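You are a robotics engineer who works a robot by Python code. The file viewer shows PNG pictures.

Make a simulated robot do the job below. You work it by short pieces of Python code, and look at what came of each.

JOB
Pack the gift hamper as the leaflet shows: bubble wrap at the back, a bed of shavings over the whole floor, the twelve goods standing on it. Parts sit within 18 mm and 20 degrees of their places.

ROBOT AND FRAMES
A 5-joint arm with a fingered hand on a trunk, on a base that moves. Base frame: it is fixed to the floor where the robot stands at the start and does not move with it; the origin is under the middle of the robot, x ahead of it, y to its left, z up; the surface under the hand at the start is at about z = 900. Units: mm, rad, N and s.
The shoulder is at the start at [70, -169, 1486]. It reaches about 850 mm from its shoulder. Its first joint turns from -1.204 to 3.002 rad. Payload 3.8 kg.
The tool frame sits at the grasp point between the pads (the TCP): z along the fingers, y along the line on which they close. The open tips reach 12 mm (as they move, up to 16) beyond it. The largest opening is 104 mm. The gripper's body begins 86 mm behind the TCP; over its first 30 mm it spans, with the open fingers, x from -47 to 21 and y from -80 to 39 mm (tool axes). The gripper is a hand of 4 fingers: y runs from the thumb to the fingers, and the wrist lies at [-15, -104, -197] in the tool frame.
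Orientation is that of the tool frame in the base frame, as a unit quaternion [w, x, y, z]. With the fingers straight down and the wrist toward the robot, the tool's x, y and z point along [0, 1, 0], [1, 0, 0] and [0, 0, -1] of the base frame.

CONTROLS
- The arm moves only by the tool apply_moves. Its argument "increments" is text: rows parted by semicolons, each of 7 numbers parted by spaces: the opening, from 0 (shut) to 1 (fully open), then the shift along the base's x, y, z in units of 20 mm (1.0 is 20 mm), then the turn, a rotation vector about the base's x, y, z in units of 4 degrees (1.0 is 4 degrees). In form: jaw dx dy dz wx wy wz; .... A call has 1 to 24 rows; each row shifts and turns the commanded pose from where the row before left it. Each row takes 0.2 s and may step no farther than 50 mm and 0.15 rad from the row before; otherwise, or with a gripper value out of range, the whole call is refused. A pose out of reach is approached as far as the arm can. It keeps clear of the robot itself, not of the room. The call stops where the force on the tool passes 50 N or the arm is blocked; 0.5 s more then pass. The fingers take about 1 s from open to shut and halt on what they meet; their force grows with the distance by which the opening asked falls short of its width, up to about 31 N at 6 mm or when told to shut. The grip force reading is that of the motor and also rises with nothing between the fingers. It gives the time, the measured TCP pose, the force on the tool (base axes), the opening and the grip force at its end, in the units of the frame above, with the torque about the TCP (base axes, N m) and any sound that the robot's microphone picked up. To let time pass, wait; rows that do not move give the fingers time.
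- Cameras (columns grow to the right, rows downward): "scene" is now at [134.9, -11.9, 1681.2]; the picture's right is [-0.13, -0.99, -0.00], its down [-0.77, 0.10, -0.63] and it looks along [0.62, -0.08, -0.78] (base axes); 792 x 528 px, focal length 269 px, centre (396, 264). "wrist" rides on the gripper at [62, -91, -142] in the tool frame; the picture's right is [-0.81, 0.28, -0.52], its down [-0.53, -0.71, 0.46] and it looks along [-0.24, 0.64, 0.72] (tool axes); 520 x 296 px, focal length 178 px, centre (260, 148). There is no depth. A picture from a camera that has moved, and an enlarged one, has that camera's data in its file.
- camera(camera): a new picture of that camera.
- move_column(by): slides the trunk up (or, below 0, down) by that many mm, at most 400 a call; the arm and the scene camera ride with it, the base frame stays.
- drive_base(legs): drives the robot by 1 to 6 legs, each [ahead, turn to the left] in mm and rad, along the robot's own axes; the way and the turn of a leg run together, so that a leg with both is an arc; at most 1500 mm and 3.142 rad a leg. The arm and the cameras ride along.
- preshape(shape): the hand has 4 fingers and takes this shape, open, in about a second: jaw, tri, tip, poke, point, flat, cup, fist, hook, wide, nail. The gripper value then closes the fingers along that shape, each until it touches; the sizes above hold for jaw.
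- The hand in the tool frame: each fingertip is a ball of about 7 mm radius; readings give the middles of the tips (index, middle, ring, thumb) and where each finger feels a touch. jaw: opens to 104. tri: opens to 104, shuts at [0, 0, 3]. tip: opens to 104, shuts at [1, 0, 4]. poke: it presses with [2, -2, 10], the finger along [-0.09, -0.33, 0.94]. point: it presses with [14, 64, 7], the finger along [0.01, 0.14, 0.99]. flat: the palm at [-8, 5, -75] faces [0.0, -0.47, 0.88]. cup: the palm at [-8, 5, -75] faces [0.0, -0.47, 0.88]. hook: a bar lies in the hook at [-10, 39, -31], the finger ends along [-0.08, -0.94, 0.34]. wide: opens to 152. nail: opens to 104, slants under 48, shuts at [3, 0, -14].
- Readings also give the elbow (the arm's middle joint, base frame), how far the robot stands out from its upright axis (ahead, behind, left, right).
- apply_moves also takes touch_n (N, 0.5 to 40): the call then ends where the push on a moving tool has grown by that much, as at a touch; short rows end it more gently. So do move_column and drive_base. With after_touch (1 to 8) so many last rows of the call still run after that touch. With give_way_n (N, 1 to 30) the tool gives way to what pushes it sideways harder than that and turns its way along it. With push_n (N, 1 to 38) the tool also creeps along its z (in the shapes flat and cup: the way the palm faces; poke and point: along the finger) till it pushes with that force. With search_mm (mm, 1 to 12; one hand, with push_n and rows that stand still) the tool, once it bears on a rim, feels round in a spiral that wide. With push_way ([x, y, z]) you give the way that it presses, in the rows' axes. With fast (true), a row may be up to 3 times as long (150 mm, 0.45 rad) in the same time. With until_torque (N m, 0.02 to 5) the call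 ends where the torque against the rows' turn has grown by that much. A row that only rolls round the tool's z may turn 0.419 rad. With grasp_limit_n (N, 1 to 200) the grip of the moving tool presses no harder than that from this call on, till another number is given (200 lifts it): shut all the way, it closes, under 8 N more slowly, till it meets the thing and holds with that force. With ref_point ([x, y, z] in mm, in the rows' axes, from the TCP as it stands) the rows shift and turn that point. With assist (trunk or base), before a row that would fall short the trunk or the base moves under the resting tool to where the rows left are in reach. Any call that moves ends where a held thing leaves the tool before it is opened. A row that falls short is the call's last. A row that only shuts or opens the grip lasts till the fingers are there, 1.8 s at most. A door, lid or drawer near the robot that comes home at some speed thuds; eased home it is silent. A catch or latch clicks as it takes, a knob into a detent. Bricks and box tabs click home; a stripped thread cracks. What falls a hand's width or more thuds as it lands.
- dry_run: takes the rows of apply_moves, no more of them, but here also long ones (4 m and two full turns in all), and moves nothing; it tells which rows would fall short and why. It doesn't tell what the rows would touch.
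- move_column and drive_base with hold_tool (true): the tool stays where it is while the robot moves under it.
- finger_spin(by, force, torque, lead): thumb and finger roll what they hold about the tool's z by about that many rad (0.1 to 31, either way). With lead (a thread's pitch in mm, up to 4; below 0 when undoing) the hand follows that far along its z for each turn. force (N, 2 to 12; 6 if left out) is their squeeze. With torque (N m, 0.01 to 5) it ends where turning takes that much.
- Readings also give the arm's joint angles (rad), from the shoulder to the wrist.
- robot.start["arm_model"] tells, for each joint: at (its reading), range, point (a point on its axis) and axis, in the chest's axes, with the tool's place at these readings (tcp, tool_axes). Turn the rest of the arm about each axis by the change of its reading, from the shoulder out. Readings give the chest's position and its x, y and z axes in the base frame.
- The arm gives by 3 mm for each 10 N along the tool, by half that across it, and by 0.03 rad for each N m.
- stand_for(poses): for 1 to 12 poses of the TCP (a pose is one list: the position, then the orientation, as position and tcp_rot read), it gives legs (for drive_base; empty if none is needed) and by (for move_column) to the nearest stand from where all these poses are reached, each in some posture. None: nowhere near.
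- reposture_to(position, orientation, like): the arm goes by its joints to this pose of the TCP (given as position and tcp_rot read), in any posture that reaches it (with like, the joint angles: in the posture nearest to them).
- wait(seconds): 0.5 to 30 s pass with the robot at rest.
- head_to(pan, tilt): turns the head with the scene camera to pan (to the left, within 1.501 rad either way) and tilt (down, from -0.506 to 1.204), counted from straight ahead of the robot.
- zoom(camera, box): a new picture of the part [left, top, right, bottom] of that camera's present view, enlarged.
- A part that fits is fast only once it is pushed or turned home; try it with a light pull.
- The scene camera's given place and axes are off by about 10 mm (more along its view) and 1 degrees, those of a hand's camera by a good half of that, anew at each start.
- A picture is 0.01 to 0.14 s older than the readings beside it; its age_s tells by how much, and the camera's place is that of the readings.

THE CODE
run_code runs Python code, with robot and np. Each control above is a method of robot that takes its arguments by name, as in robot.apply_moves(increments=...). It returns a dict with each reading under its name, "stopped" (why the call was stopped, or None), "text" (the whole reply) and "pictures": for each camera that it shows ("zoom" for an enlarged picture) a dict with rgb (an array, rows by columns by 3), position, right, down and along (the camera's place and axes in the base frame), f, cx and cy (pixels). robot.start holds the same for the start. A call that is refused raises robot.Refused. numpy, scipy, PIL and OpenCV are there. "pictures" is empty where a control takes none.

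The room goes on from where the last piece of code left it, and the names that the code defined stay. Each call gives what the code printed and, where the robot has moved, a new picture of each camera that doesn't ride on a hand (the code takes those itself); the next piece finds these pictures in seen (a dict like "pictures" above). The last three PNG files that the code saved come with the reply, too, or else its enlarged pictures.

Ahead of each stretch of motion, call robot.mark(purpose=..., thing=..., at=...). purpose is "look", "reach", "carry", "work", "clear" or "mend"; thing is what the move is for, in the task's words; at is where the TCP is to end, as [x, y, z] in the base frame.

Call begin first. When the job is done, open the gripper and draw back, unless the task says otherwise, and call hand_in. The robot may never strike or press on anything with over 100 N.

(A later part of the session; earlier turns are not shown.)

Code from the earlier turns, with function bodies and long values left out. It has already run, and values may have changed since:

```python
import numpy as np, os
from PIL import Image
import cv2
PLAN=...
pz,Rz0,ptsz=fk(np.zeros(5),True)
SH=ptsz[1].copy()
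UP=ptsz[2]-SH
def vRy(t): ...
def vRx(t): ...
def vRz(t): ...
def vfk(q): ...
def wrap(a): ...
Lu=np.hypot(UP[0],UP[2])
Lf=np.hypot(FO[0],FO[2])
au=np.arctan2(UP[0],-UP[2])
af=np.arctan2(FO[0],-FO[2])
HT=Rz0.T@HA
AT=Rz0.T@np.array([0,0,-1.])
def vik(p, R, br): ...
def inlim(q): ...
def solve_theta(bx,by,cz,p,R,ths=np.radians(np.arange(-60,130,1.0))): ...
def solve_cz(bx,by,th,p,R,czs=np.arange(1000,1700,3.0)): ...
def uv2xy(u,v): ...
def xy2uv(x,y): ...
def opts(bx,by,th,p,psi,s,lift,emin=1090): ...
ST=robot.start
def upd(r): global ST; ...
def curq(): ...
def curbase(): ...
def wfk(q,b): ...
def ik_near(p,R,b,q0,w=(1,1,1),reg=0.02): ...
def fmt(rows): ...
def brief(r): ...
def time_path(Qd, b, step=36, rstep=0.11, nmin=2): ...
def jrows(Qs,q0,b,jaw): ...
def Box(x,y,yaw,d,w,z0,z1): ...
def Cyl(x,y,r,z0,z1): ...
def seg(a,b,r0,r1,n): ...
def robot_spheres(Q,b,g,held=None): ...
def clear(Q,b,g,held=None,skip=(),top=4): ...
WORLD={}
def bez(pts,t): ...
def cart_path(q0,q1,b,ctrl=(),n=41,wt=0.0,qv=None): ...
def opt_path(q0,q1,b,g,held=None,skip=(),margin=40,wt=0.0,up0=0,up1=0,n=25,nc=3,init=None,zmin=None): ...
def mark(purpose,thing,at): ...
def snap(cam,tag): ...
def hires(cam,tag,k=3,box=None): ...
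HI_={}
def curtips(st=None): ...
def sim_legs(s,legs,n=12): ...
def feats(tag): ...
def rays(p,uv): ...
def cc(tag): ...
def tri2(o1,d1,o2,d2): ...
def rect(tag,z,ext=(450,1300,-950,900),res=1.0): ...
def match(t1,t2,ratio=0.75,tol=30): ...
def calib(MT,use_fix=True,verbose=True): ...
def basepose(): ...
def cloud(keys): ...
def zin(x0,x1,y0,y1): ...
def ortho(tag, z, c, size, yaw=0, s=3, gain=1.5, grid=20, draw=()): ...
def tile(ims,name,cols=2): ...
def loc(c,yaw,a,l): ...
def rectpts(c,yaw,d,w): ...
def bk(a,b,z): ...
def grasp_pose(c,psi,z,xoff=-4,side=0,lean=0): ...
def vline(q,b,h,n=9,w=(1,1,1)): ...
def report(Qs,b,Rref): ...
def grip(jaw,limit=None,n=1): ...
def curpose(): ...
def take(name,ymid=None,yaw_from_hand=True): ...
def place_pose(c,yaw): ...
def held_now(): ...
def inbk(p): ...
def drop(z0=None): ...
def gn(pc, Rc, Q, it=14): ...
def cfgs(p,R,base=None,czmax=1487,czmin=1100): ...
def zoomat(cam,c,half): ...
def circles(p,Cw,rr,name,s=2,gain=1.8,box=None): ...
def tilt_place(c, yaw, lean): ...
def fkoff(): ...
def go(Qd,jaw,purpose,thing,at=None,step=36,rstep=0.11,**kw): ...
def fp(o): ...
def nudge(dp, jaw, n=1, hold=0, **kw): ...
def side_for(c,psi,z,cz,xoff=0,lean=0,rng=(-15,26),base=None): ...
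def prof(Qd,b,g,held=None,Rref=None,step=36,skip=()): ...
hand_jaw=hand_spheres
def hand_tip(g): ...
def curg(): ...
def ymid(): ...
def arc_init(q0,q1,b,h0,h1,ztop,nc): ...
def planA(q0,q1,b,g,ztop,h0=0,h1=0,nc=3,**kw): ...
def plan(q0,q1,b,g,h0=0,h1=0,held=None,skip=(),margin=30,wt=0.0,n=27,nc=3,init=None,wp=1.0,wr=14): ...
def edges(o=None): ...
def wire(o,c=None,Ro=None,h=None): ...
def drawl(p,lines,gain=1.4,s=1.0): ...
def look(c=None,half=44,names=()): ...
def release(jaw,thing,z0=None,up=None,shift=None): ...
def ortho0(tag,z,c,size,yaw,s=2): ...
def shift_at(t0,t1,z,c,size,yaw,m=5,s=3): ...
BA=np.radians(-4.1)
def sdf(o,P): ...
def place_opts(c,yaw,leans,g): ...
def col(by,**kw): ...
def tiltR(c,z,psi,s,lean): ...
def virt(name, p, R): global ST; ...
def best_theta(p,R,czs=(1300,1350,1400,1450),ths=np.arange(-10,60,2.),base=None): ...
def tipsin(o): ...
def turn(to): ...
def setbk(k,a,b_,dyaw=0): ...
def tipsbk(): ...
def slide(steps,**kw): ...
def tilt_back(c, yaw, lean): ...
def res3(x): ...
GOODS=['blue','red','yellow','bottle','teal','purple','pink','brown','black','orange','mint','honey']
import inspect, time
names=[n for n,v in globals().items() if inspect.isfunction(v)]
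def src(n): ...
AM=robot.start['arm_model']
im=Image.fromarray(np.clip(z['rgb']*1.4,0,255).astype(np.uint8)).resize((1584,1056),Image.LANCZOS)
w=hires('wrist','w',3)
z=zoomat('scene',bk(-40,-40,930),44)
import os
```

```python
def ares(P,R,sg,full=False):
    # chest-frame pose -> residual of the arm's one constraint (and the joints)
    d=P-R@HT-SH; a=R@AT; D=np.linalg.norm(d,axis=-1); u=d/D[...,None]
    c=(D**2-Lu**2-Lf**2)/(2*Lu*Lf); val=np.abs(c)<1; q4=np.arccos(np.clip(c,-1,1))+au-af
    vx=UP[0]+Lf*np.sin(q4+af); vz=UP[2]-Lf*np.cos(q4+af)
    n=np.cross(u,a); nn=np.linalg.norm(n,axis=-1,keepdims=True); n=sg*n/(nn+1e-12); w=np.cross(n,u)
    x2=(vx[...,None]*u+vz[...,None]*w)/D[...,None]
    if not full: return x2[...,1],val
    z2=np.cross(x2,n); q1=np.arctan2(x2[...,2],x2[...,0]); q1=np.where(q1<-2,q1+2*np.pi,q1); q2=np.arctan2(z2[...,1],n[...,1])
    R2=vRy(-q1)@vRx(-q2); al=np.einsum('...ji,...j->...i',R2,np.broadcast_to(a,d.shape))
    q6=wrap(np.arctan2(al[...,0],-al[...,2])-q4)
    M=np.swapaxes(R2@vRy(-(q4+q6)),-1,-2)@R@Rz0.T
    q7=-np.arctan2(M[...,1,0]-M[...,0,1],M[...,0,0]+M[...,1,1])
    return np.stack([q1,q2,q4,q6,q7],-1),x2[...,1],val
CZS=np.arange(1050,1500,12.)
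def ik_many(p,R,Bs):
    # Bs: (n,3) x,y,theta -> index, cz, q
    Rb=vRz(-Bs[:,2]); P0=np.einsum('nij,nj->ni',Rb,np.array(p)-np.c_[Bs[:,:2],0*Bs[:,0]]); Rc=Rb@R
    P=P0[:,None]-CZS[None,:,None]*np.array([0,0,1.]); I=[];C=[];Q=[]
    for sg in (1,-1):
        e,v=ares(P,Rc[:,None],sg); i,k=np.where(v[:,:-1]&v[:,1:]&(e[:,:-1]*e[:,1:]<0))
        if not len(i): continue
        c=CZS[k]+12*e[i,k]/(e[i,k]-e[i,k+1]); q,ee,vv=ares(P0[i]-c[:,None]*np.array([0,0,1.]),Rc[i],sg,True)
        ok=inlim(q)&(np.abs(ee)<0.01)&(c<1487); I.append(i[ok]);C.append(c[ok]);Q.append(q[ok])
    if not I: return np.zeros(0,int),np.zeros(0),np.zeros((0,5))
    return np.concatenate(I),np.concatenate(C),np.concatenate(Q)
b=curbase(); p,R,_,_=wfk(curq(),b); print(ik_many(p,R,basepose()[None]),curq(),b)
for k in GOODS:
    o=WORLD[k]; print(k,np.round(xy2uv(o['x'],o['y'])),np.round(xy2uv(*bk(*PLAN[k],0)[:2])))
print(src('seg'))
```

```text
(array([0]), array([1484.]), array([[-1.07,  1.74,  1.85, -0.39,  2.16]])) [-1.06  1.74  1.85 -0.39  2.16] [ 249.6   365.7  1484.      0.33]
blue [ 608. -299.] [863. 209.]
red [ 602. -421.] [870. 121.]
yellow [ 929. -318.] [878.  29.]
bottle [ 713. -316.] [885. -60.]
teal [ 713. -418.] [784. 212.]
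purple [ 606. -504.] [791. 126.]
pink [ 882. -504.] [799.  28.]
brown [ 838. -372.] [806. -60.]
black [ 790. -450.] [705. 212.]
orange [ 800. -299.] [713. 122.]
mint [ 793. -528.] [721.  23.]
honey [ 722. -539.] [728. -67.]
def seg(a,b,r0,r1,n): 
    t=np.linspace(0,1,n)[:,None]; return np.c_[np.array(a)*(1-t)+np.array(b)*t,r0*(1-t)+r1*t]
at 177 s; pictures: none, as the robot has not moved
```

```python
ZB={k:(966.5 if PLAN[k][1]>40 else 930.5) for k in GOODS}
HH={k:WORLD[k]['z1']-WORLD[k]['z0'] for k in GOODS}
TRAY0={k:dict(WORLD[k]) for k in GOODS}
TGT={k:(PLAN[k][0],PLAN[k][1]+(4 if PLAN[k][1]>40 else (1 if PLAN[k][1]>-40 else 0))) for k in GOODS}
def placed(k,dyaw=0):
    o=dict(TRAY0[k]); c=bk(*TGT[k],0); o.update(x=c[0],y=c[1],z0=ZB[k],z1=ZB[k]+HH[k],yaw=BA+dyaw+(np.pi/2 if o['d']>o['w']+5 else 0)); return o
DEPTH=dict(blue=20,red=20,yellow=25,bottle=9,teal=14,purple=14,pink=18,brown=14,black=8,orange=14,mint=14,honey=8)
def width(k,rel):
    o=TRAY0[k]
    if k=='bottle': return 29
    if k in('black','honey'): return 43
    if o['t']=='p': return 12
    if o['t']=='c': return 2*o['r']
    return o['d'] if abs(np.cos(rel))>0.5 else o['w']
VS=np.arange(-300,351,50.); THS=np.radians(np.arange(-50,71,5.)); U0=190
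BS=np.array([[*uv2xy(U0,v),t] for v in VS for t in THS])
def table(p,R):
    i,c,q=ik_many(p,R,BS); return i//len(THS),i%len(THS),c,q
import collections
t0=time.time(); TAB={}
PSIS=np.radians(np.arange(-100,131,10.)); SIDES=np.radians(np.arange(-20,61,10.))
for k in GOODS:
    o=TRAY0[k]; ob_=placed(k)
    for which,oo in (('pick',o),('place',ob_)):
        if o['t']=='c': ps=PSIS
        elif o['t']=='p': ps=[wrap(oo['yaw']+j*np.pi) for j in range(2)]
        else: ps=[wrap(oo['yaw']+j*np.pi/2) for j in range(4)]
        for psi in ps:
            for s in SIDES:
                p,R=grasp_pose((oo['x'],oo['y']),psi,oo['z1']-DEPTH[k],0,s)
                TAB[k,which,round(np.degrees(psi)),round(np.degrees(s))]=table(p,R)
print(time.time()-t0)
def showtab(k,czmax=1440,smax=40):
    print('==',k)
    for (kk,wh,psi,s),(iv,it,c,q) in TAB.items():
        if kk!=k or s>smax or s<-10: continue
        m=c<czmax
        if m.any(): print(wh,psi,s,' '.join('%d:%d..%d'%(VS[v],np.degrees(THS[it[m&(iv==v)]]).min().round(),np.degrees(THS[it[m&(iv==v)]]).max().round()) for v in np.unique(iv[m]) if v%2==0))
for k in ('blue','red','yellow'): showtab(k)
```

```text
19.834773302078247
== blue
pick -2 -10 0:-35..0 100:-20..-10 200:-25..-15 300:-30..-10
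pick -2 0 0:-15..-5 100:-25..-10 200:-25..-15 300:-25..-10
pick -2 10 -100:5..5 0:-20..-5 100:-25..-10 200:-25..-10 300:-20..35
pick -2 20 -100:-10..0 0:-20..-5 100:-20..-10 200:-20..-5 300:-15..10
pick -2 30 -200:15..15 -100:-10..0 0:-20..-5 100:-20..-5 200:-20..40 300:-5..5
pick -2 40 -300:25..25 -200:10..10 -100:-10..0 0:-15..-5 100:-20..-5 200:-15..10
pick 88 -10 -300:25..30 -200:5..15 -100:-5..5 0:-10..-5 100:-15..-5 200:-15..-5
pick 88 0 -300:20..25 -200:5..15 -100:-5..5 0:-10..0 100:-15..-10 200:-15..-15
pick 88 10 -300:20..30 -200:10..15 -100:0..5 0:-10..-5 100:-10..-10
pick 88 20 -300:20..30 -200:10..20 -100:0..5 0:-5..-5
pick 88 30 -300:25..35 -200:15..20 -100:5..10 0:-5..-5
pick 88 40 -300:25..40 -200:15..20 -100:5..10
pick 178 10 
pick -92 -10 200:-10..-10 300:-15..-15
pick -92 0 200:-15..-15
pick -92 10 200:-20..-20
pick -92 20 100:-10..-10 200:-25..-25 300:-35..60
pick -92 30 100:-15..-10 200:-30..65 300:-45..60
pick -92 40 100:-20..70 200:-40..60 300:-30..50
place 86 -10 -200:65..70 -100:55..65 0:45..55 100:35..45 200:30..35 300:25..30
place 86 0 -200:70..70 -100:60..65 0:50..55 100:40..45 200:35..40 300:25..35
place 86 10 -100:65..70 0:55..60 100:45..55 200:35..45 300:30..40
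place 86 20 0:60..70 100:50..65 200:45..60 300:40..60
place 86 30 100:60..70 200:55..65
place -4 -10 0:50..50 200:25..25
place -4 0 -200:70..70 300:-20..-20
place -4 10 -200:60..65 -100:45..45 200:-10..-10
place -4 20 -300:65..70 -200:50..60 -100:35..35 0:5..5 100:0..0 200:30..30 300:15..20
place -4 30 -300:55..70 -200:40..45 -100:10..20 200:30..30 300:15..25
place -4 40 -300:40..45 -200:15..65 -100:45..50 0:35..35 100:40..40 200:25..35 300:20..25
== red
pick 10 -10 -200:-30..-30 -100:-15..-10 0:-25..-15 100:-30..-15 200:-25..40 300:-10..5
pick 10 0 -200:0..0 -100:-20..-10 0:-25..-15 100:-25..-15 200:-20..-5
pick 10 10 -200:-10..-5 -100:-20..-10 0:-25..-15 100:-25..-10 200:-15..10
pick 10 20 -300:10..10 -200:-15..-5 -100:-20..-10 0:-20..-10 100:-20..-5
pick 10 30 -300:0..5 -200:-10..0 -100:-15..-5 0:-15..-5 100:-15..10
pick 10 40 -300:-5..5 -200:-10..0 -100:-15..-5 0:-15..0 100:-5..15
pick 100 -10 -300:5..10 -200:-5..0 -100:-10..-5 0:-15..-10 100:-15..-15
pick 100 0 -300:5..10 -200:-5..0 -100:-10..-5 0:-15..-15
pick 100 10 -300:10..10 -200:0..0
pick 100 20 -300:10..15
pick 100 30 -300:15..15
pick 100 40 -300:15..15
pick -170 20 300:0..25
pick -170 30 
pick -170 40 
pick -80 -10 300:-20..40
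pick -80 0 200:-30..60 300:-30..45
pick -80 10 100:-30..-30 200:-40..60 300:-45..45
pick -80 20 -100:-5..-5 0:-25..-25 100:-40..-40 200:45..55 300:20..40
pick -80 30 0:-35..-35 100:-25..60 200:45..50 300:-35..35
pick -80 40 0:-45..-20 100:-30..-15 200:-35..-15 300:-35..30
place -4 -10 
place -4 0 -300:70..70 -200:55..55 0:30..30 200:-15..-15 300:-25..-20
place -4 10 -300:60..70 100:-10..0 200:-20..-20 300:10..10
place -4 20 -300:50..70 -200:40..40 -100:5..10 0:0..0 200:15..20 300:10..15
place -4 30 -300:40..50 -200:10..20 100:30..30 200:20..25 300:10..20
place -4 40 -300:15..70 -200:50..50 0:40..40 100:30..35 200:20..25 300:15..20
place 86 -10 -300:65..70 -200:55..65 -100:45..50 0:40..45 100:30..35 200:25..30 300:20..25
place 86 0 -200:60..70 -100:50..55 0:40..45 100:35..40 200:30..35 300:25..30
place 86 10 -200:65..70 -100:55..65 0:45..55 100:40..45 200:35..40 300:35..50
place 86 20 -100:65..70 0:55..65 100:45..60 200:40..60
place 86 30 0:65..70
place -94 30 
place -94 40 
== yellow
pick -7 -10 -200:10..10 -100:0..5 0:-10..70 100:35..65
pick -7 0 -300:15..15 -200:-20..-5 0:5..70 100:5..55
pick -7 10 -300:-15..-10 -200:20..30 -100:10..25 0:5..70 100:15..35
pick -7 20 -300:35..40 -200:20..35 -100:10..30 0:10..60
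pick -7 30 -300:30..40 -200:20..35 -100:15..70 0:15..55
pick -7 40 -300:30..40 -200:20..35 -100:20..65 0:25..45
place -4 -10 -100:40..40 200:0..0 300:-30..-10
place -4 0 100:-15..-15 200:-25..-20 300:5..5
place -4 10 -300:50..50 -200:35..35 0:-10..0 200:10..10 300:5..10
place -4 20 -300:40..45 -200:5..10 -100:0..0 100:20..20 200:10..15 300:5..15
place -4 30 -300:10..20 0:30..30 100:20..25 200:10..20 300:10..20
place -4 40 -300:50..50 -100:45..45 0:30..35 100:20..25 200:15..25 300:15..20
at 177 s; pictures: none, as the robot has not moved
```

```python
STATIC={k:v for k,v in WORLD.items() if k not in GOODS}
def world_at(order,k):
    i=order.index(k); W=dict(STATIC)
    for n in order[:i]: W[n]=placed(n)
    for n in order[i+1:]: W[n]=TRAY0[n]
    return W
def hclear(hand,p,R,w,extra,W,obj,up=(0,15,30,50,75)):
    H=hand(w+extra); C=(p+H[:,:3]@R.T)[None]+np.array(up)[:,None,None]*np.array([0,0,1.])
    best=min((float((sdf(o,C)-H[:,3]).min()),n) for n,o in W.items() if n not in('wall','sill'))
    own=float((sdf(obj,C)-H[:,3]).min())
    return best[0],best[1],own
ORDER=['bottle','blue','red','yellow','teal','purple','pink','brown','black','orange','mint','honey']
def rels(k):
    o=TRAY0[k]; ob_=placed(k); out=[]
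    for j in range(4):
        if o['t']=='p' and j%2: continue
        pp=wrap(o['yaw']+j*np.pi/2)
        for i in range(4):
            if k!='red' and (i-j)%2: continue
            pl=wrap(ob_['yaw']+i*np.pi/2)
            if -1.9<pp<2.1 and -0.5<pl<2.1: out.append((pp,pl,width(k,j*np.pi/2)))
    return out
for k in ORDER:
    if TRAY0[k]['t']=='c': continue
    W=world_at(ORDER,k); print('==',k)
    for pp,pl,w in rels(k):
        for hn,hand in (('jaw',hand_jaw),('tip',hand_tip)):
            row=[]
            for s in (-10,0,10,20,30,40,50):
                o=TRAY0[k];ob_=placed(k)
                a=hclear(hand,*grasp_pose((o['x'],o['y']),pp,o['z1']-DEPTH[k],0,np.radians(s)),w,20,W,o)
                c=hclear(hand,*grasp_pose((ob_['x'],ob_['y']),pl,ob_['z1']-DEPTH[k],0,np.radians(s)),w,10,W,ob_)
                row.append('%d:%d%s/%d%s/%d'%(s,a[0],a[1][:2],c[0],c[1][:2],c[2]))
            print(round(np.degrees(pp)),round(np.degrees(pl)),round(w),hn,' '.join(row))
```

```text
== blue
-2 86 99 jaw -10:62te/103ba/-5 0:57re/104ba/-5 10:42re/95le/-5 20:28re/69le/-5 30:14re/39le/-6 40:-2re/8le/-9 50:-18re/-22le/-11
-2 86 99 tip -10:60re/105ba/-5 0:54re/105ba/-5 10:42re/95le/-7 20:28re/69le/-10 30:14re/39le/-13 40:-2re/8le/-12 50:-18re/-22le/-11
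88 -4 54 jaw -10:36re/102le/2 0:36re/101le/2 10:36re/101le/2 20:36re/99ba/1 30:36re/94ba/0 40:37re/90ba/0 50:37re/87ba/-3
88 -4 54 tip -10:36re/105ba/-3 0:36re/105ba/-4 10:36re/105ba/-7 20:36re/106ba/-10 30:36re/106ba/-15 40:37re/107ba/-17 50:37re/93bo/-20
-92 -4 54 jaw -10:20re/102le/2 0:22re/101le/2 10:23re/101le/2 20:24re/99ba/1 30:26re/94ba/0 40:26re/90ba/0 50:27re/87ba/-3
-92 -4 54 tip -10:36re/105ba/-3 0:35re/105ba/-4 10:35re/105ba/-7 20:35re/106ba/-10 30:37re/106ba/-15 40:37re/107ba/-17 50:37re/93bo/-20
== red
10 -4 53 jaw -10:50te/26bl/2 0:49te/27bl/2 10:45te/27bl/2 20:42te/26bl/1 30:39te/26bl/0 40:37te/26bl/0 50:35te/26bl/-1
10 -4 53 tip -10:52te/30bl/-3 0:52te/32bl/-5 10:52pu/31bl/-7 20:45pu/31bl/-10 30:38pu/31bl/-13 40:31pu/30bl/-11 50:25pu/30bl/-10
10 86 53 jaw -10:50te/-6bl/2 0:49te/-6bl/2 10:45te/-6bl/2 20:42te/-7bl/1 30:39te/-9bl/0 40:37te/-11bl/0 50:35te/-12bl/-1
10 86 53 tip -10:52te/-6bl/-3 0:52te/-6bl/-5 10:52pu/-6bl/-7 20:45pu/-6bl/-10 30:38pu/-6bl/-13 40:31pu/-6bl/-11 50:25pu/-10le/-9
100 -4 53 jaw -10:22pu/27bl/2 0:21pu/27bl/2 10:21pu/27bl/2 20:21pu/26bl/1 30:21pu/26bl/1 40:22pu/26bl/0 50:22pu/26bl/-1
100 -4 53 tip -10:22pu/30bl/-3 0:22pu/32bl/-5 10:22pu/32bl/-7 20:22pu/31bl/-10 30:22pu/31bl/-13 40:22pu/30bl/-11 50:22pu/30bl/-10
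100 86 53 jaw -10:22pu/-6bl/2 0:21pu/-6bl/2 10:21pu/-6bl/2 20:21pu/-7bl/1 30:21pu/-9bl/0 40:22pu/-11bl/0 50:22pu/-12bl/-1
100 86 53 tip -10:22pu/-6bl/-3 0:22pu/-6bl/-5 10:22pu/-6bl/-7 20:22pu/-6bl/-10 30:22pu/-6bl/-13 40:22pu/-6bl/-11 50:22pu/-10le/-9
-80 -4 53 jaw -10:20pu/27bl/2 0:18pu/27bl/2 10:17pu/27bl/2 20:13pu/26bl/1 30:9pu/26bl/1 40:5pu/26bl/0 50:3pu/26bl/-1
-80 -4 53 tip -10:22pu/30bl/-3 0:22pu/32bl/-5 10:22pu/32bl/-7 20:23pu/31bl/-10 30:23pu/31bl/-13 40:23pu/30bl/-11 50:24pu/30bl/-10
-80 86 53 jaw -10:20pu/-6bl/2 0:18pu/-6bl/2 10:17pu/-6bl/2 20:13pu/-7bl/1 30:9pu/-9bl/0 40:5pu/-11bl/0 50:3pu/-12bl/-1
-80 86 53 tip -10:22pu/-6bl/-3 0:22pu/-6bl/-5 10:22pu/-6bl/-7 20:23pu/-6bl/-10 30:23pu/-6bl/-13 40:23pu/-6bl/-11 50:24pu/-10le/-9
== yellow
-7 -4 12 jaw -10:65br/30bo/3 0:65br/30bo/3 10:66br/30bo/2 20:66br/18bo/2 30:66br/5bo/1 40:65br/-6bo/0 50:63pi/-19bo/0
-7 -4 12 tip -10:66br/33bo/-4 0:66br/27bo/-5 10:66br/21bo/-6 20:66br/14bo/-6 30:66br/5bo/-9 40:65br/-6bo/-9 50:63pi/-19bo/-11
== teal
-7 -4 52 jaw -10:19bl/-11bl/3 0:18bl/-11bl/3 10:13bl/-11bl/3 20:9bl/-11bl/3 30:6bl/-11bl/3 40:5bl/-11bl/2 50:3bl/-11bl/1
-7 -4 52 tip -10:24bl/0bl/2 0:24bl/0bl/1 10:25bl/0bl/-1 20:25bl/0bl/-4 30:26bl/0bl/-7 40:26bl/0bl/-11 50:17pu/0bl/-14
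83 86 73 jaw -10:40ho/21bl/0 0:40ho/8bl/0 10:40ho/-8bl/0 20:40ho/-25bl/0 30:40ho/-38bl/0 40:30br/-46bl/-1 50:16br/-48bl/-3
83 86 73 tip -10:40ho/23bl/0 0:40ho/8bl/0 10:40ho/-8bl/-1 20:40ho/-25bl/-4 30:39bl/-38bl/-7 40:30br/-46bl/-11 50:16br/-48bl/-9
-97 86 73 jaw -10:39ho/21bl/0 0:40ho/8bl/0 10:40ho/-8bl/0 20:39ho/-25bl/0 30:34pu/-38bl/0 40:29pu/-46bl/-1 50:26pu/-48bl/-3
-97 86 73 tip -10:40ho/23bl/0 0:40ho/8bl/0 10:40ho/-8bl/-1 20:40ho/-25bl/-4 30:37pu/-38bl/-7 40:29pu/-46bl/-11 50:24pu/-48bl/-9
== pink
-19 -4 12 jaw -10:41mi/9ye/4 0:41mi/9ye/4 10:41mi/8ye/4 20:41mi/8ye/3 30:42mi/7ye/2 40:42mi/6ye/1 50:42mi/5ye/0
-19 -4 12 tip -10:41mi/17ye/2 0:42mi/18ye/1 10:42mi/18ye/-1 20:42mi/17ye/-4 30:42mi/17ye/-6 40:42mi/17ye/-7 50:42mi/16ye/-9
== orange
-27 86 69 jaw -10:75co/8bl/0 0:76co/7bl/0 10:74co/6bl/0 20:71co/-6pu/0 30:66co/-17pu/0 40:62co/-27pu/0 50:59co/-54ye/-2
-27 86 69 tip -10:77co/11bl/0 0:77co/11bl/0 10:77co/6pu/-1 20:78co/-6pu/-4 30:78co/-17pu/-6 40:78co/-27pu/-4 50:76co/-54ye/-2
63 -4 39 jaw -10:75co/-11pu/4 0:76co/-9pu/4 10:74co/-7pu/4 20:71co/-3pu/4 30:66co/0pu/4 40:62co/2pu/4 50:59co/3pu/4
63 -4 39 tip -10:77co/2pu/2 0:77co/0pu/1 10:77co/0pu/0 20:78co/0pu/-4 30:78co/1pu/-6 40:78co/3pu/-10 50:76co/5pu/-14
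== mint
-26 -4 39 jaw -10:9ho/8pi/4 0:8ho/8pi/4 10:7ho/8pi/4 20:5ho/7pi/4 30:3ho/6pi/4 40:0ho/4pi/4 50:-1ho/3pi/4
-26 -4 39 tip -10:9ho/16ba/2 0:8ho/16ba/1 10:7ho/16ba/0 20:5ho/16ba/-3 30:3ho/16ba/-6 40:0ho/14br/-10 50:-1ho/12br/-13
64 86 64 jaw -10:29ho/3or/1 0:32ho/2or/1 10:34ho/1or/1 20:33ho/0or/1 30:33ho/-22bo/1 40:32ho/-49bo/0 50:32ho/-65bo/-1
64 86 64 tip -10:29ho/13or/1 0:32ho/13or/1 10:34ho/13or/-1 20:33ho/5pi/-4 30:33ho/-22bo/-6 40:33ho/-49bo/-4 50:33ho/-65bo/-2
at 177 s; pictures: none, as the robot has not moved
```

```python
TGT={k:(PLAN[k][0],PLAN[k][1]+(6 if PLAN[k][1]>40 else (-1 if PLAN[k][1]>-40 else -1))) for k in GOODS}
US=np.array([190,140,90.]); VS=np.arange(-250,301,25.); THS=np.radians(np.arange(-45,66,2.5))
BS=np.array([[*uv2xy(u,v),t] for u in US for v in VS for t in THS]); SHP=(len(US),len(VS),len(THS))
def armclear(i,c,q,W,Bs):
    _,_,E,Wr=vfk(q); Rb=vRz(Bs[i,2]); o=np.c_[Bs[i,:2],c]
    f=lambda X: np.einsum('nij,nj->ni',Rb,X)+o
    S=f(np.broadcast_to(SH,E.shape));E=f(E);Wr=f(Wr); ta=np.linspace(.5,1,3)[None,:,None];tb=np.linspace(0,1,6)[None,:,None]
    C=np.concatenate([S[:,None]*(1-ta)+E[:,None]*ta,E[:,None]*(1-tb)+Wr[:,None]*tb],1); rad=np.r_[np.linspace(67,62,3),np.linspace(62,50,6)]
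    return np.min([(sdf(o_,C)-rad).min(1) for n,o_ in W.items() if n not in('wall','sill','bw1','bw2','A1','A2','B1','B2','C1','C2')],0)
def feas(p,R,W,czmax,Bs=None,amin=20):
    Bs=BS if Bs is None else Bs
    i,c,q=ik_many(p,R,Bs); m=c<czmax; i,c,q=i[m],c[m],q[m]
    if len(i): m=armclear(i,c,q,W,Bs)>amin; i,c,q=i[m],c[m],q[m]
    return i,c,q
t0=time.time(); COM={}
for k in ['blue','red','yellow','teal','pink','orange','mint']:
    W=world_at(ORDER,k); o=TRAY0[k]; ob_=placed(k)
    for pp,pl,w in rels(k):
        if k=='red' and pl>1: continue
        for s in range(-20,46,5):
            A=feas(*grasp_pose((o['x'],o['y']),pp,o['z1']-DEPTH[k],0,np.radians(s)),W,1455)
            Bq=feas(*grasp_pose((ob_['x'],ob_['y']),pl,ob_['z1']-DEPTH[k],0,np.radians(s)),W,1440)
            COM[k,round(np.degrees(pp)),round(np.degrees(pl)),s]=(A,Bq)
print(time.time()-t0)
for key,(A,Bq) in COM.items():
    c=np.intersect1d(A[0],Bq[0])
    if len(c):
        iu,iv,it=np.unravel_index(c,SHP)
        print(key,len(c),' | '.join('u%d '%US[u]+' '.join('%d:%g..%g'%(VS[v],np.degrees(THS[it[(iu==u)&(iv==v)]]).min().round(1),np.degrees(THS[it[(iu==u)&(iv==v)]]).max().round(1)) for v in np.unique(iv[iu==u])) for u in np.unique(iu) if u==0))
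```

```text
yellow', -7, -4, 10) 94 u190 -175:30..30 -150:27.5..27.5 -75:15..15
('yellow', -7, -4, 15) 120 u190 -250:35..37.5 -225:32.5..32.5 -200:27.5..27.5 -175:25..25 -150:20..20 -100:7.5..10 100:20..20
('yellow', -7, -4, 20) 45 u190 -250:30..32.5 -225:25..27.5 -175:15..15 50:25..25 75:22.5..25
('yellow', -7, -4, 25) 6 u190 0:32.5..32.5 25:27.5..30 50:25..27.5
('yellow', -7, -4, 30) 21 u190 -50:37.5..37.5 -25:35..35 0:30..32.5 25:27.5..32.5 50:25..30
('yellow', -7, -4, 35) 26 u190 -75:40..40 -50:37.5..40 -25:32.5..37.5 0:30..35 25:27.5..32.5
('yellow', -7, -4, 40) 36 u190 -225:40..40 -200:37.5..37.5 -175:35..35 -150:32.5..32.5 -100:42.5..42.5 -75:37.5..42.5 -50:35..40 -25:32.5..37.5 0:30..35 25:27.5..32.5
('yellow', -7, -4, 45) 43 u190 -225:40..40 -200:37.5..37.5 -175:35..35 -150:32.5..32.5 -125:30..42.5 -100:40..45 -75:37.5..42.5 -50:35..40 -25:32.5..37.5 0:30..35
('teal', -7, -4, -20) 21 u190 200:40..40 225:35..35 250:30..32.5 275:27.5..30 300:22.5..25
('teal', -7, -4, -15) 15 u190 225:30..32.5 250:25..27.5 275:22.5..25
('teal', -7, -4, -10) 17 u190 200:27.5..30 225:25..27.5 250:20..22.5
('teal', -7, -4, -5) 14 u190 200:22.5..25 225:20..20 250:15..15
('teal', -7, -4, 0) 13 u190 175:22.5..22.5 200:17.5..17.5 225:12.5..12.5 250:10..10
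('teal', -7, -4, 5) 7 u190 150:20..20
('teal', -7, -4, 10) 4 
('teal', -7, -4, 15) 10 u190 175:0..2.5
('teal', -7, -4, 20) 19 u190 100:7.5..7.5 125:2.5..5 150:-5..0
('teal', -7, -4, 25) 27 u190 25:15..15 50:10..12.5 75:2.5..7.5 100:0..2.5
('teal', -7, -4, 30) 30 u190 0:10..15 25:5..10 50:5..5
('teal', -7, -4, 35) 23 u190 -50:12.5..15 -25:10..12.5
('teal', -7, -4, 40) 10 u190 -125:15..15 -100:15..15 -75:15..15
('teal', -7, -4, 45) 5 
('teal', 83, 86, -20) 10 u190 0:57.5..57.5 25:37.5..37.5 50:35..37.5
('teal', 83, 86, -15) 10 u190 25:37.5..42.5 50:35..35
('teal', 83, 86, -10) 4 
('teal', 83, 86, -5) 1 
('teal', -97, 86, -20) 37 u190 200:22.5..25 225:20..32.5 250:17.5..27.5
('teal', -97, 86, -15) 36 u190 225:20..35 250:17.5..30
('teal', -97, 86, -10) 28 u190 225:20..20 250:20..32.5 275:17.5..25
('teal', -97, 86, -5) 32 u190 250:20..35 275:17.5..27.5 300:17.5..17.5
('teal', -97, 86, 0) 19 u190 275:20..30 300:17.5..22.5
('teal', -97, 86, 5) 17 u190 275:30..35 300:20..27.5
('teal', -97, 86, 10) 16 u190 275:37.5..40 300:20..30
('teal', -97, 86, 15) 10 u190 275:42.5..42.5 300:27.5..35
('pink', -19, -4, -20) 11 u190 50:32.5..32.5 75:27.5..30
('pink', -19, -4, -15) 8 u190 50:27.5..27.5 75:22.5..22.5
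('pink', -19, -4, -10) 7 u190 50:22.5..22.5
('pink', -19, -4, -5) 5 u190 25:20..22.5
('pink', -19, -4, 0) 2 
('pink', -19, -4, 5) 4 u190 -100:30..30 -75:25..25 -50:22.5..22.5 -25:17.5..17.5
('pink', -19, -4, 10) 7 u190 -125:27.5..27.5 -100:25..25 -75:20..20
('pink', -19, -4, 15) 15 u190 -175:30..30 -125:22.5..22.5
('pink', -19, -4, 20) 12 u190 -125:15..15 -100:10..10 -75:5..5 -50:40..42.5 -25:37.5..37.5
('pink', -19, -4, 25) 21 u190 -175:17.5..17.5 -150:12.5..12.5 -125:5..50 -100:2.5..47.5 -75:40..45 -50:35..42.5
('pink', -19, -4, 30) 32 u190 -225:17.5..20 -200:12.5..15 -175:5..10 -150:5..5 -125:47.5..50 -100:42.5..47.5 -75:37.5..45 -50:35..37.5
('pink', -19, -4, 35) 29 u190 -250:12.5..17.5 -225:10..12.5 -125:47.5..50 -100:42.5..47.5 -75:35..42.5
('pink', -19, -4, 40) 30 u190 -175:35..55 -125:45..47.5 -100:40..45 -75:35..37.5
('pink', -19, -4, 45) 26 u190 -225:57.5..57.5 -200:55..55 -125:45..47.5 -100:40..42.5
('orange', -27, 86, -20) 11 
('orange', -27, 86, -15) 7 
('orange', -27, 86, -10) 10 
('orange', -27, 86, -5) 3 
('orange', -27, 86, 0) 16 u190 175:27.5..27.5 200:27.5..30 225:25..27.5 250:25..25 275:25..25
('orange', -27, 86, 5) 105 u190 75:25..25 100:22.5..25 125:22.5..25 150:20..25 175:17.5..27.5 200:15..32.5 225:12.5..30 250:10..27.5 275:7.5..27.5 300:7.5..25
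('orange', -27, 86, 10) 177 u190 125:22.5..25 150:20..25 175:17.5..27.5 200:15..32.5 225:15..32.5 250:12.5..30 275:10..25 300:7.5..22.5
('orange', -27, 86, 15) 136 u190 150:22.5..25 175:20..27.5 200:17.5..35 225:15..32.5 250:12.5..27.5 275:12.5..25 300:10..20
('orange', -27, 86, 20) 113 u190 125:25..25 150:22.5..25 175:20..30 200:17.5..35 225:17.5..30 250:15..27.5 275:12.5..22.5 300:10..12.5
('orange', -27, 86, 25) 86 u190 150:25..27.5 175:22.5..35 200:20..32.5 225:17.5..27.5 250:17.5..25 275:15..20
('orange', 63, -4, -20) 15 u190 100:45..45 150:37.5..37.5 175:32.5..32.5 200:27.5..27.5
('orange', 63, -4, -15) 34 u190 100:40..42.5 125:35..37.5 150:32.5..37.5 175:27.5..32.5 200:22.5..22.5
('orange', 63, -4, -10) 41 u190 50:42.5..42.5 75:40..42.5 100:35..40 125:30..35 150:25..30 175:22.5..27.5
('orange', 63, -4, -5) 48 u190 25:42.5..45 50:37.5..42.5 75:35..37.5 100:30..35 125:25..30 150:20..25
('orange', 63, -4, 0) 52 u190 0:40..45 25:37.5..40 50:32.5..37.5 75:27.5..32.5 100:25..27.5 125:20..22.5
('orange', 63, -4, 5) 55 u190 -50:45..47.5 -25:40..45 0:35..40 25:32.5..35 50:27.5..30 75:22.5..25 100:17.5..20
('orange', 63, -4, 10) 53 u190 -100:47.5..50 -75:42.5..47.5 -50:40..42.5 -25:35..40 0:30..35 25:27.5..30 50:22.5..22.5 75:17.5..17.5
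('orange', 63, -4, 15) 54 u190 -175:52.5..52.5 -150:50..55 -125:45..50 -100:42.5..47.5 -75:37.5..42.5 -50:35..37.5 -25:30..32.5 0:25..27.5 25:20..20
('orange', 63, -4, 20) 47 u190 -250:57.5..57.5 -225:55..57.5 -200:52.5..57.5 -175:47.5..55 -150:45..50 -125:42.5..47.5 -100:37.5..42.5 -75:32.5..37.5 -50:30..30
('orange', 63, -4, 25) 36 u190 -250:55..62.5 -225:52.5..57.5 -200:47.5..55 -175:45..50 -150:42.5..45 -125:37.5..40 -100:32.5..35 -75:27.5..27.5
('orange', 63, -4, 30) 29 u190 -250:52.5..60 -225:47.5..55 -200:45..52.5 -175:40..45 -150:37.5..37.5 -125:52.5..52.5 -100:25..47.5 -50:50..50
('orange', 63, -4, 35) 34 u190 -250:47.5..57.5 -225:45..52.5 -200:40..62.5 -175:35..57.5 -150:27.5..52.5 -125:25..47.5 -100:42.5..55
('orange', 63, -4, 40) 31 u190 -250:45..65 -225:40..65 -200:30..65 -175:50..60 -150:47.5..50 -125:45..55 -100:40..40
('orange', 63, -4, 45) 26 u190 -250:37.5..65 -225:32.5..65 -200:52.5..62.5 -175:47.5..57.5 -150:45..55 -125:42.5..42.5
('mint', -26, -4, -20) 8 u190 150:20..25
('mint', -26, -4, -15) 2 u190 150:17.5..17.5
('mint', -26, -4, -10) 1 
('mint', -26, -4, -5) 1 
('mint', -26, -4, 0) 7 u190 -25:27.5..32.5 0:22.5..27.5 25:22.5..22.5
('mint', -26, -4, 5) 16 u190 -50:27.5..27.5 -25:22.5..25 0:17.5..20 25:12.5..12.5 50:7.5..7.5 75:37.5..37.5
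('mint', -26, -4, 10) 37 u190 -75:25..25 -50:20..22.5 0:45..45 25:5..42.5 50:-2.5..37.5 75:17.5..30
('mint', -26, -4, 15) 61 u190 -75:20..20 -25:7.5..47.5 0:0..42.5 25:-7.5..40 50:20..35 75:15..20
('mint', -26, -4, 20) 71 u190 -100:17.5..17.5 -75:10..12.5 -50:2.5..37.5 -25:-2.5..32.5 0:-5..40 25:22.5..37.5 50:17.5..30
('mint', -26, -4, 25) 77 u190 -150:20..20 -125:12.5..15 -100:5..10 -75:2.5..5 -50:0..32.5 -25:27.5..42.5 0:25..37.5 25:20..35 50:15..20
('mint', -26, -4, 30) 64 u190 -175:12.5..20 -150:10..15 -125:7.5..10 -100:5..5 -50:30..32.5 -25:27.5..40 0:22.5..37.5 25:17.5..30 50:15..15
('mint', -26, -4, 35) 53 u190 -225:15..20 -200:15..17.5 -175:12.5..12.5 -75:32.5..32.5 -50:27.5..30 -25:25..37.5 0:20..35 25:17.5..20
('mint', -26, -4, 40) 37 u190 -250:17.5..20 -225:17.5..17.5 -25:22.5..37.5 0:20..32.5 25:15..17.5
('mint', -26, -4, 45) 31 u190 -125:27.5..27.5 -50:27.5..27.5 -25:25..35 0:17.5..27.5
('mint', 64, 86, -20) 64 u190 -125:35..42.5 -100:30..42.5 -75:27.5..35 -50:25..45 -25:22.5..27.5 0:20..20
('mint', 64, 86, -15) 58 u190 -150:37.5..47.5 -125:35..42.5 -100:30..40 -75:27.5..35 -50:25..30 -25:22.5..25
('mint', 64, 86, -10) 48 u190 -175:40..50 -150:37.5..45 -125:35..40 -100:32.5..40 -75:30..32.5 -50:25..27.5
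('mint', 64, 86, -5) 42 u190 -200:42.5..55 -175:40..47.5 -150:37.5..42.5 -125:35..40 -100:32.5..37.5 -75:30..30
('mint', 64, 86, 0) 31 u190 -225:45..55 -200:42.5..52.5 -175:40..47.5 -150:37.5..45 -125:35..40 -100:32.5..32.5
('mint', 64, 86, 5) 20 u190 -250:47.5..55 -225:45..55 -200:42.5..47.5 -175:40..45 -150:37.5..40 -125:35..35
('mint', 64, 86, 10) 7 u190 -250:50..55 -225:47.5..50 -200:45..45 -175:42.5..42.5
('mint', 64, 86, 15) 4 u190 -250:50..52.5 -225:47.5..47.5 -200:45..45
at 177 s; pictures: none, as the robot has not moved
```

```python
def chart(v,u=192,ks=('blue','red','yellow','teal','pink','orange','mint'),lean=0):
    TH=np.radians(np.arange(-35,70,0.5)); Bs=np.array([[*uv2xy(u,v),t] for t in TH]); ims=[]
    cols={-10:(0,0,0),0:(255,0,0),10:(230,160,0),20:(0,170,0),30:(0,80,255),40:(200,0,200)}
    for k in ks:
        W=world_at(ORDER,k); o=TRAY0[k]; ob_=placed(k)
        for pp,pl,w in rels(k):
            if (k=='red' and pl>1) or pp<-1: continue
            im=np.full((340,525,3),255,np.uint8); X=lambda t:int((np.degrees(t)+35)*5); Y=lambda c:int((1500-c)*0.75)
            for t in range(-30,70,10): cv2.line(im,(X(np.radians(t)),0),(X(np.radians(t)),340),(220,220,220)); cv2.putText(im,str(t),(X(np.radians(t)),335),0,0.4,(0,0,0))
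            for c in range(1100,1500,100): cv2.line(im,(0,Y(c)),(525,Y(c)),(220,220,220)); cv2.putText(im,str(c),(0,Y(c)),0,0.4,(0,0,0))
            for s,cl in cols.items():
                for j,(oo,ps) in enumerate(((o,pp),(ob_,pl))):
                    i,c,q=feas(*grasp_pose((oo['x'],oo['y']),ps,oo['z1']-DEPTH[k],0,np.radians(s),np.radians(lean)),W,1487,Bs)
                    for ii,cc_ in zip(i,c): cv2.circle(im,(X(TH[ii]),Y(cc_)),3 if j else 1,cl,1 if j else -1)
            cv2.putText(im,'%s %d->%d'%(k,round(np.degrees(pp)),round(np.degrees(pl))),(50,310),0,0.6,(0,0,0),2); cv2.rectangle(im,(0,0),(524,339),(0,0,0)); ims.append(im)
    return ims
tile(chart(-10),'ch.png',3)
```

```text
at 177 s; pictures: ch.png
```

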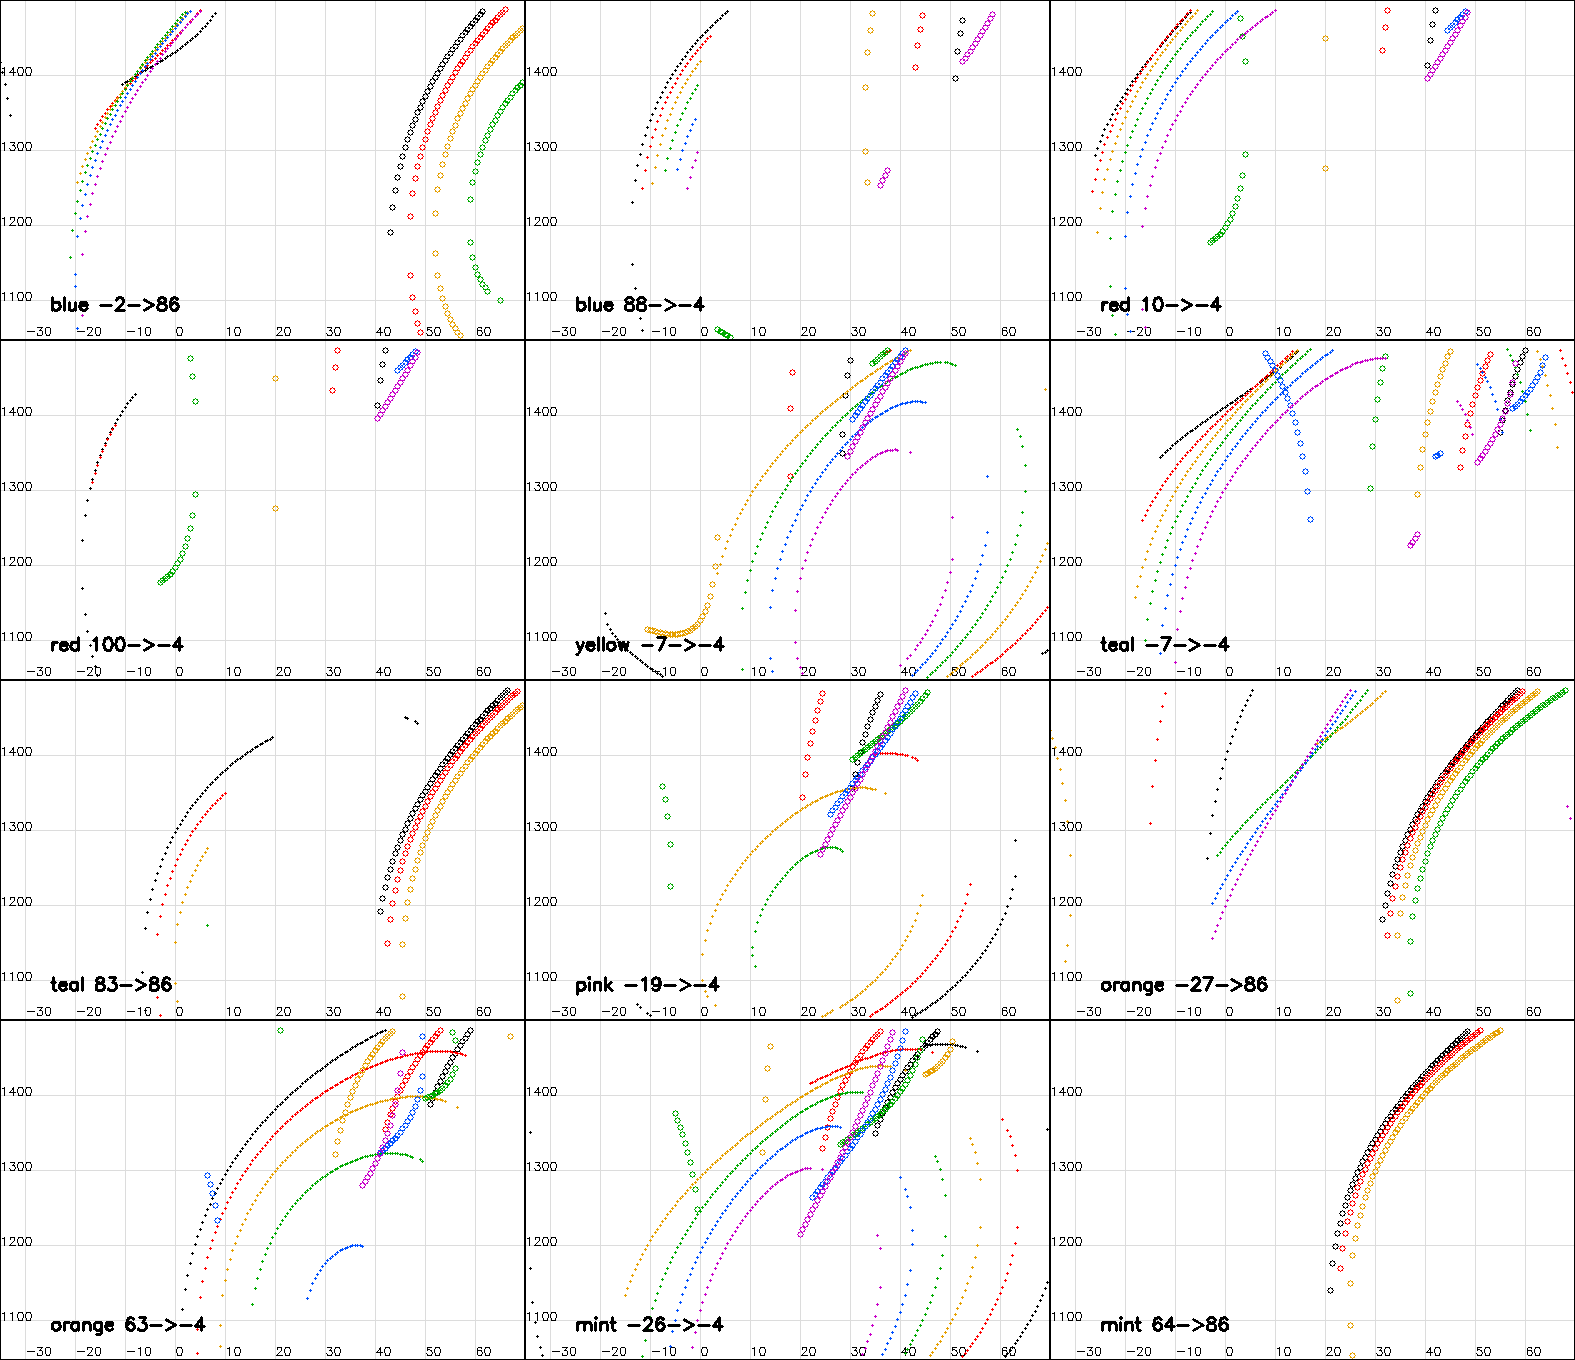

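```python
def chart(v,u=192,ks=('blue','red','yellow','teal','pink','orange','mint'),lean=0,neg=True):
    TH=np.radians(np.arange(-35,70,0.25)); Bs=np.array([[*uv2xy(u,v),t] for t in TH]); ims=[]
    cols={-10:(0,0,0),0:(255,0,0),10:(230,160,0),20:(0,170,0),30:(0,80,255),40:(200,0,200)}
    for k in ks:
        W=world_at(ORDER,k); o=TRAY0[k]; ob_=placed(k)
        for pp,pl,w in rels(k):
            if (k=='red' and pl>1) or (pp<-1 and not neg): continue
            im=np.full((300,525,3),255,np.uint8); X=lambda t:int((np.degrees(t)+35)*5); Y=lambda c:int((1500-c)*0.75); n=[0,0]
            for t in range(-30,70,10): cv2.line(im,(X(np.radians(t)),0),(X(np.radians(t)),340),(220,220,220)); cv2.putText(im,str(t),(X(np.radians(t)),295),0,0.4,(0,0,0))
            for c in range(1200,1500,100): cv2.line(im,(0,Y(c)),(525,Y(c)),(220,220,220)); cv2.putText(im,str(c),(0,Y(c)),0,0.4,(0,0,0))
            for s,cl in cols.items():
                for j,(oo,ps) in enumerate(((o,pp),(ob_,pl))):
                    i,c,q=feas(*grasp_pose((oo['x'],oo['y']),ps,oo['z1']-DEPTH[k],0,np.radians(s),np.radians(lean)),W,1487,Bs); n[j]+=len(i)
                    for ii,cc_ in zip(i,c): cv2.circle(im,(X(TH[ii]),Y(cc_)),3 if j else 1,cl,1 if j else -1)
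            cv2.putText(im,'%s %d->%d v%d'%(k,round(np.degrees(pp)),round(np.degrees(pl)),v),(50,275),0,0.6,(0,0,0),2); cv2.rectangle(im,(0,0),(524,299),(0,0,0))
            if min(n): ims.append(im)
    return ims
tile(chart(110),'ch1.png',3); tile(chart(230),'ch2.png',3)
```

```text
at 177 s; pictures: ch1.png, ch2.png
```

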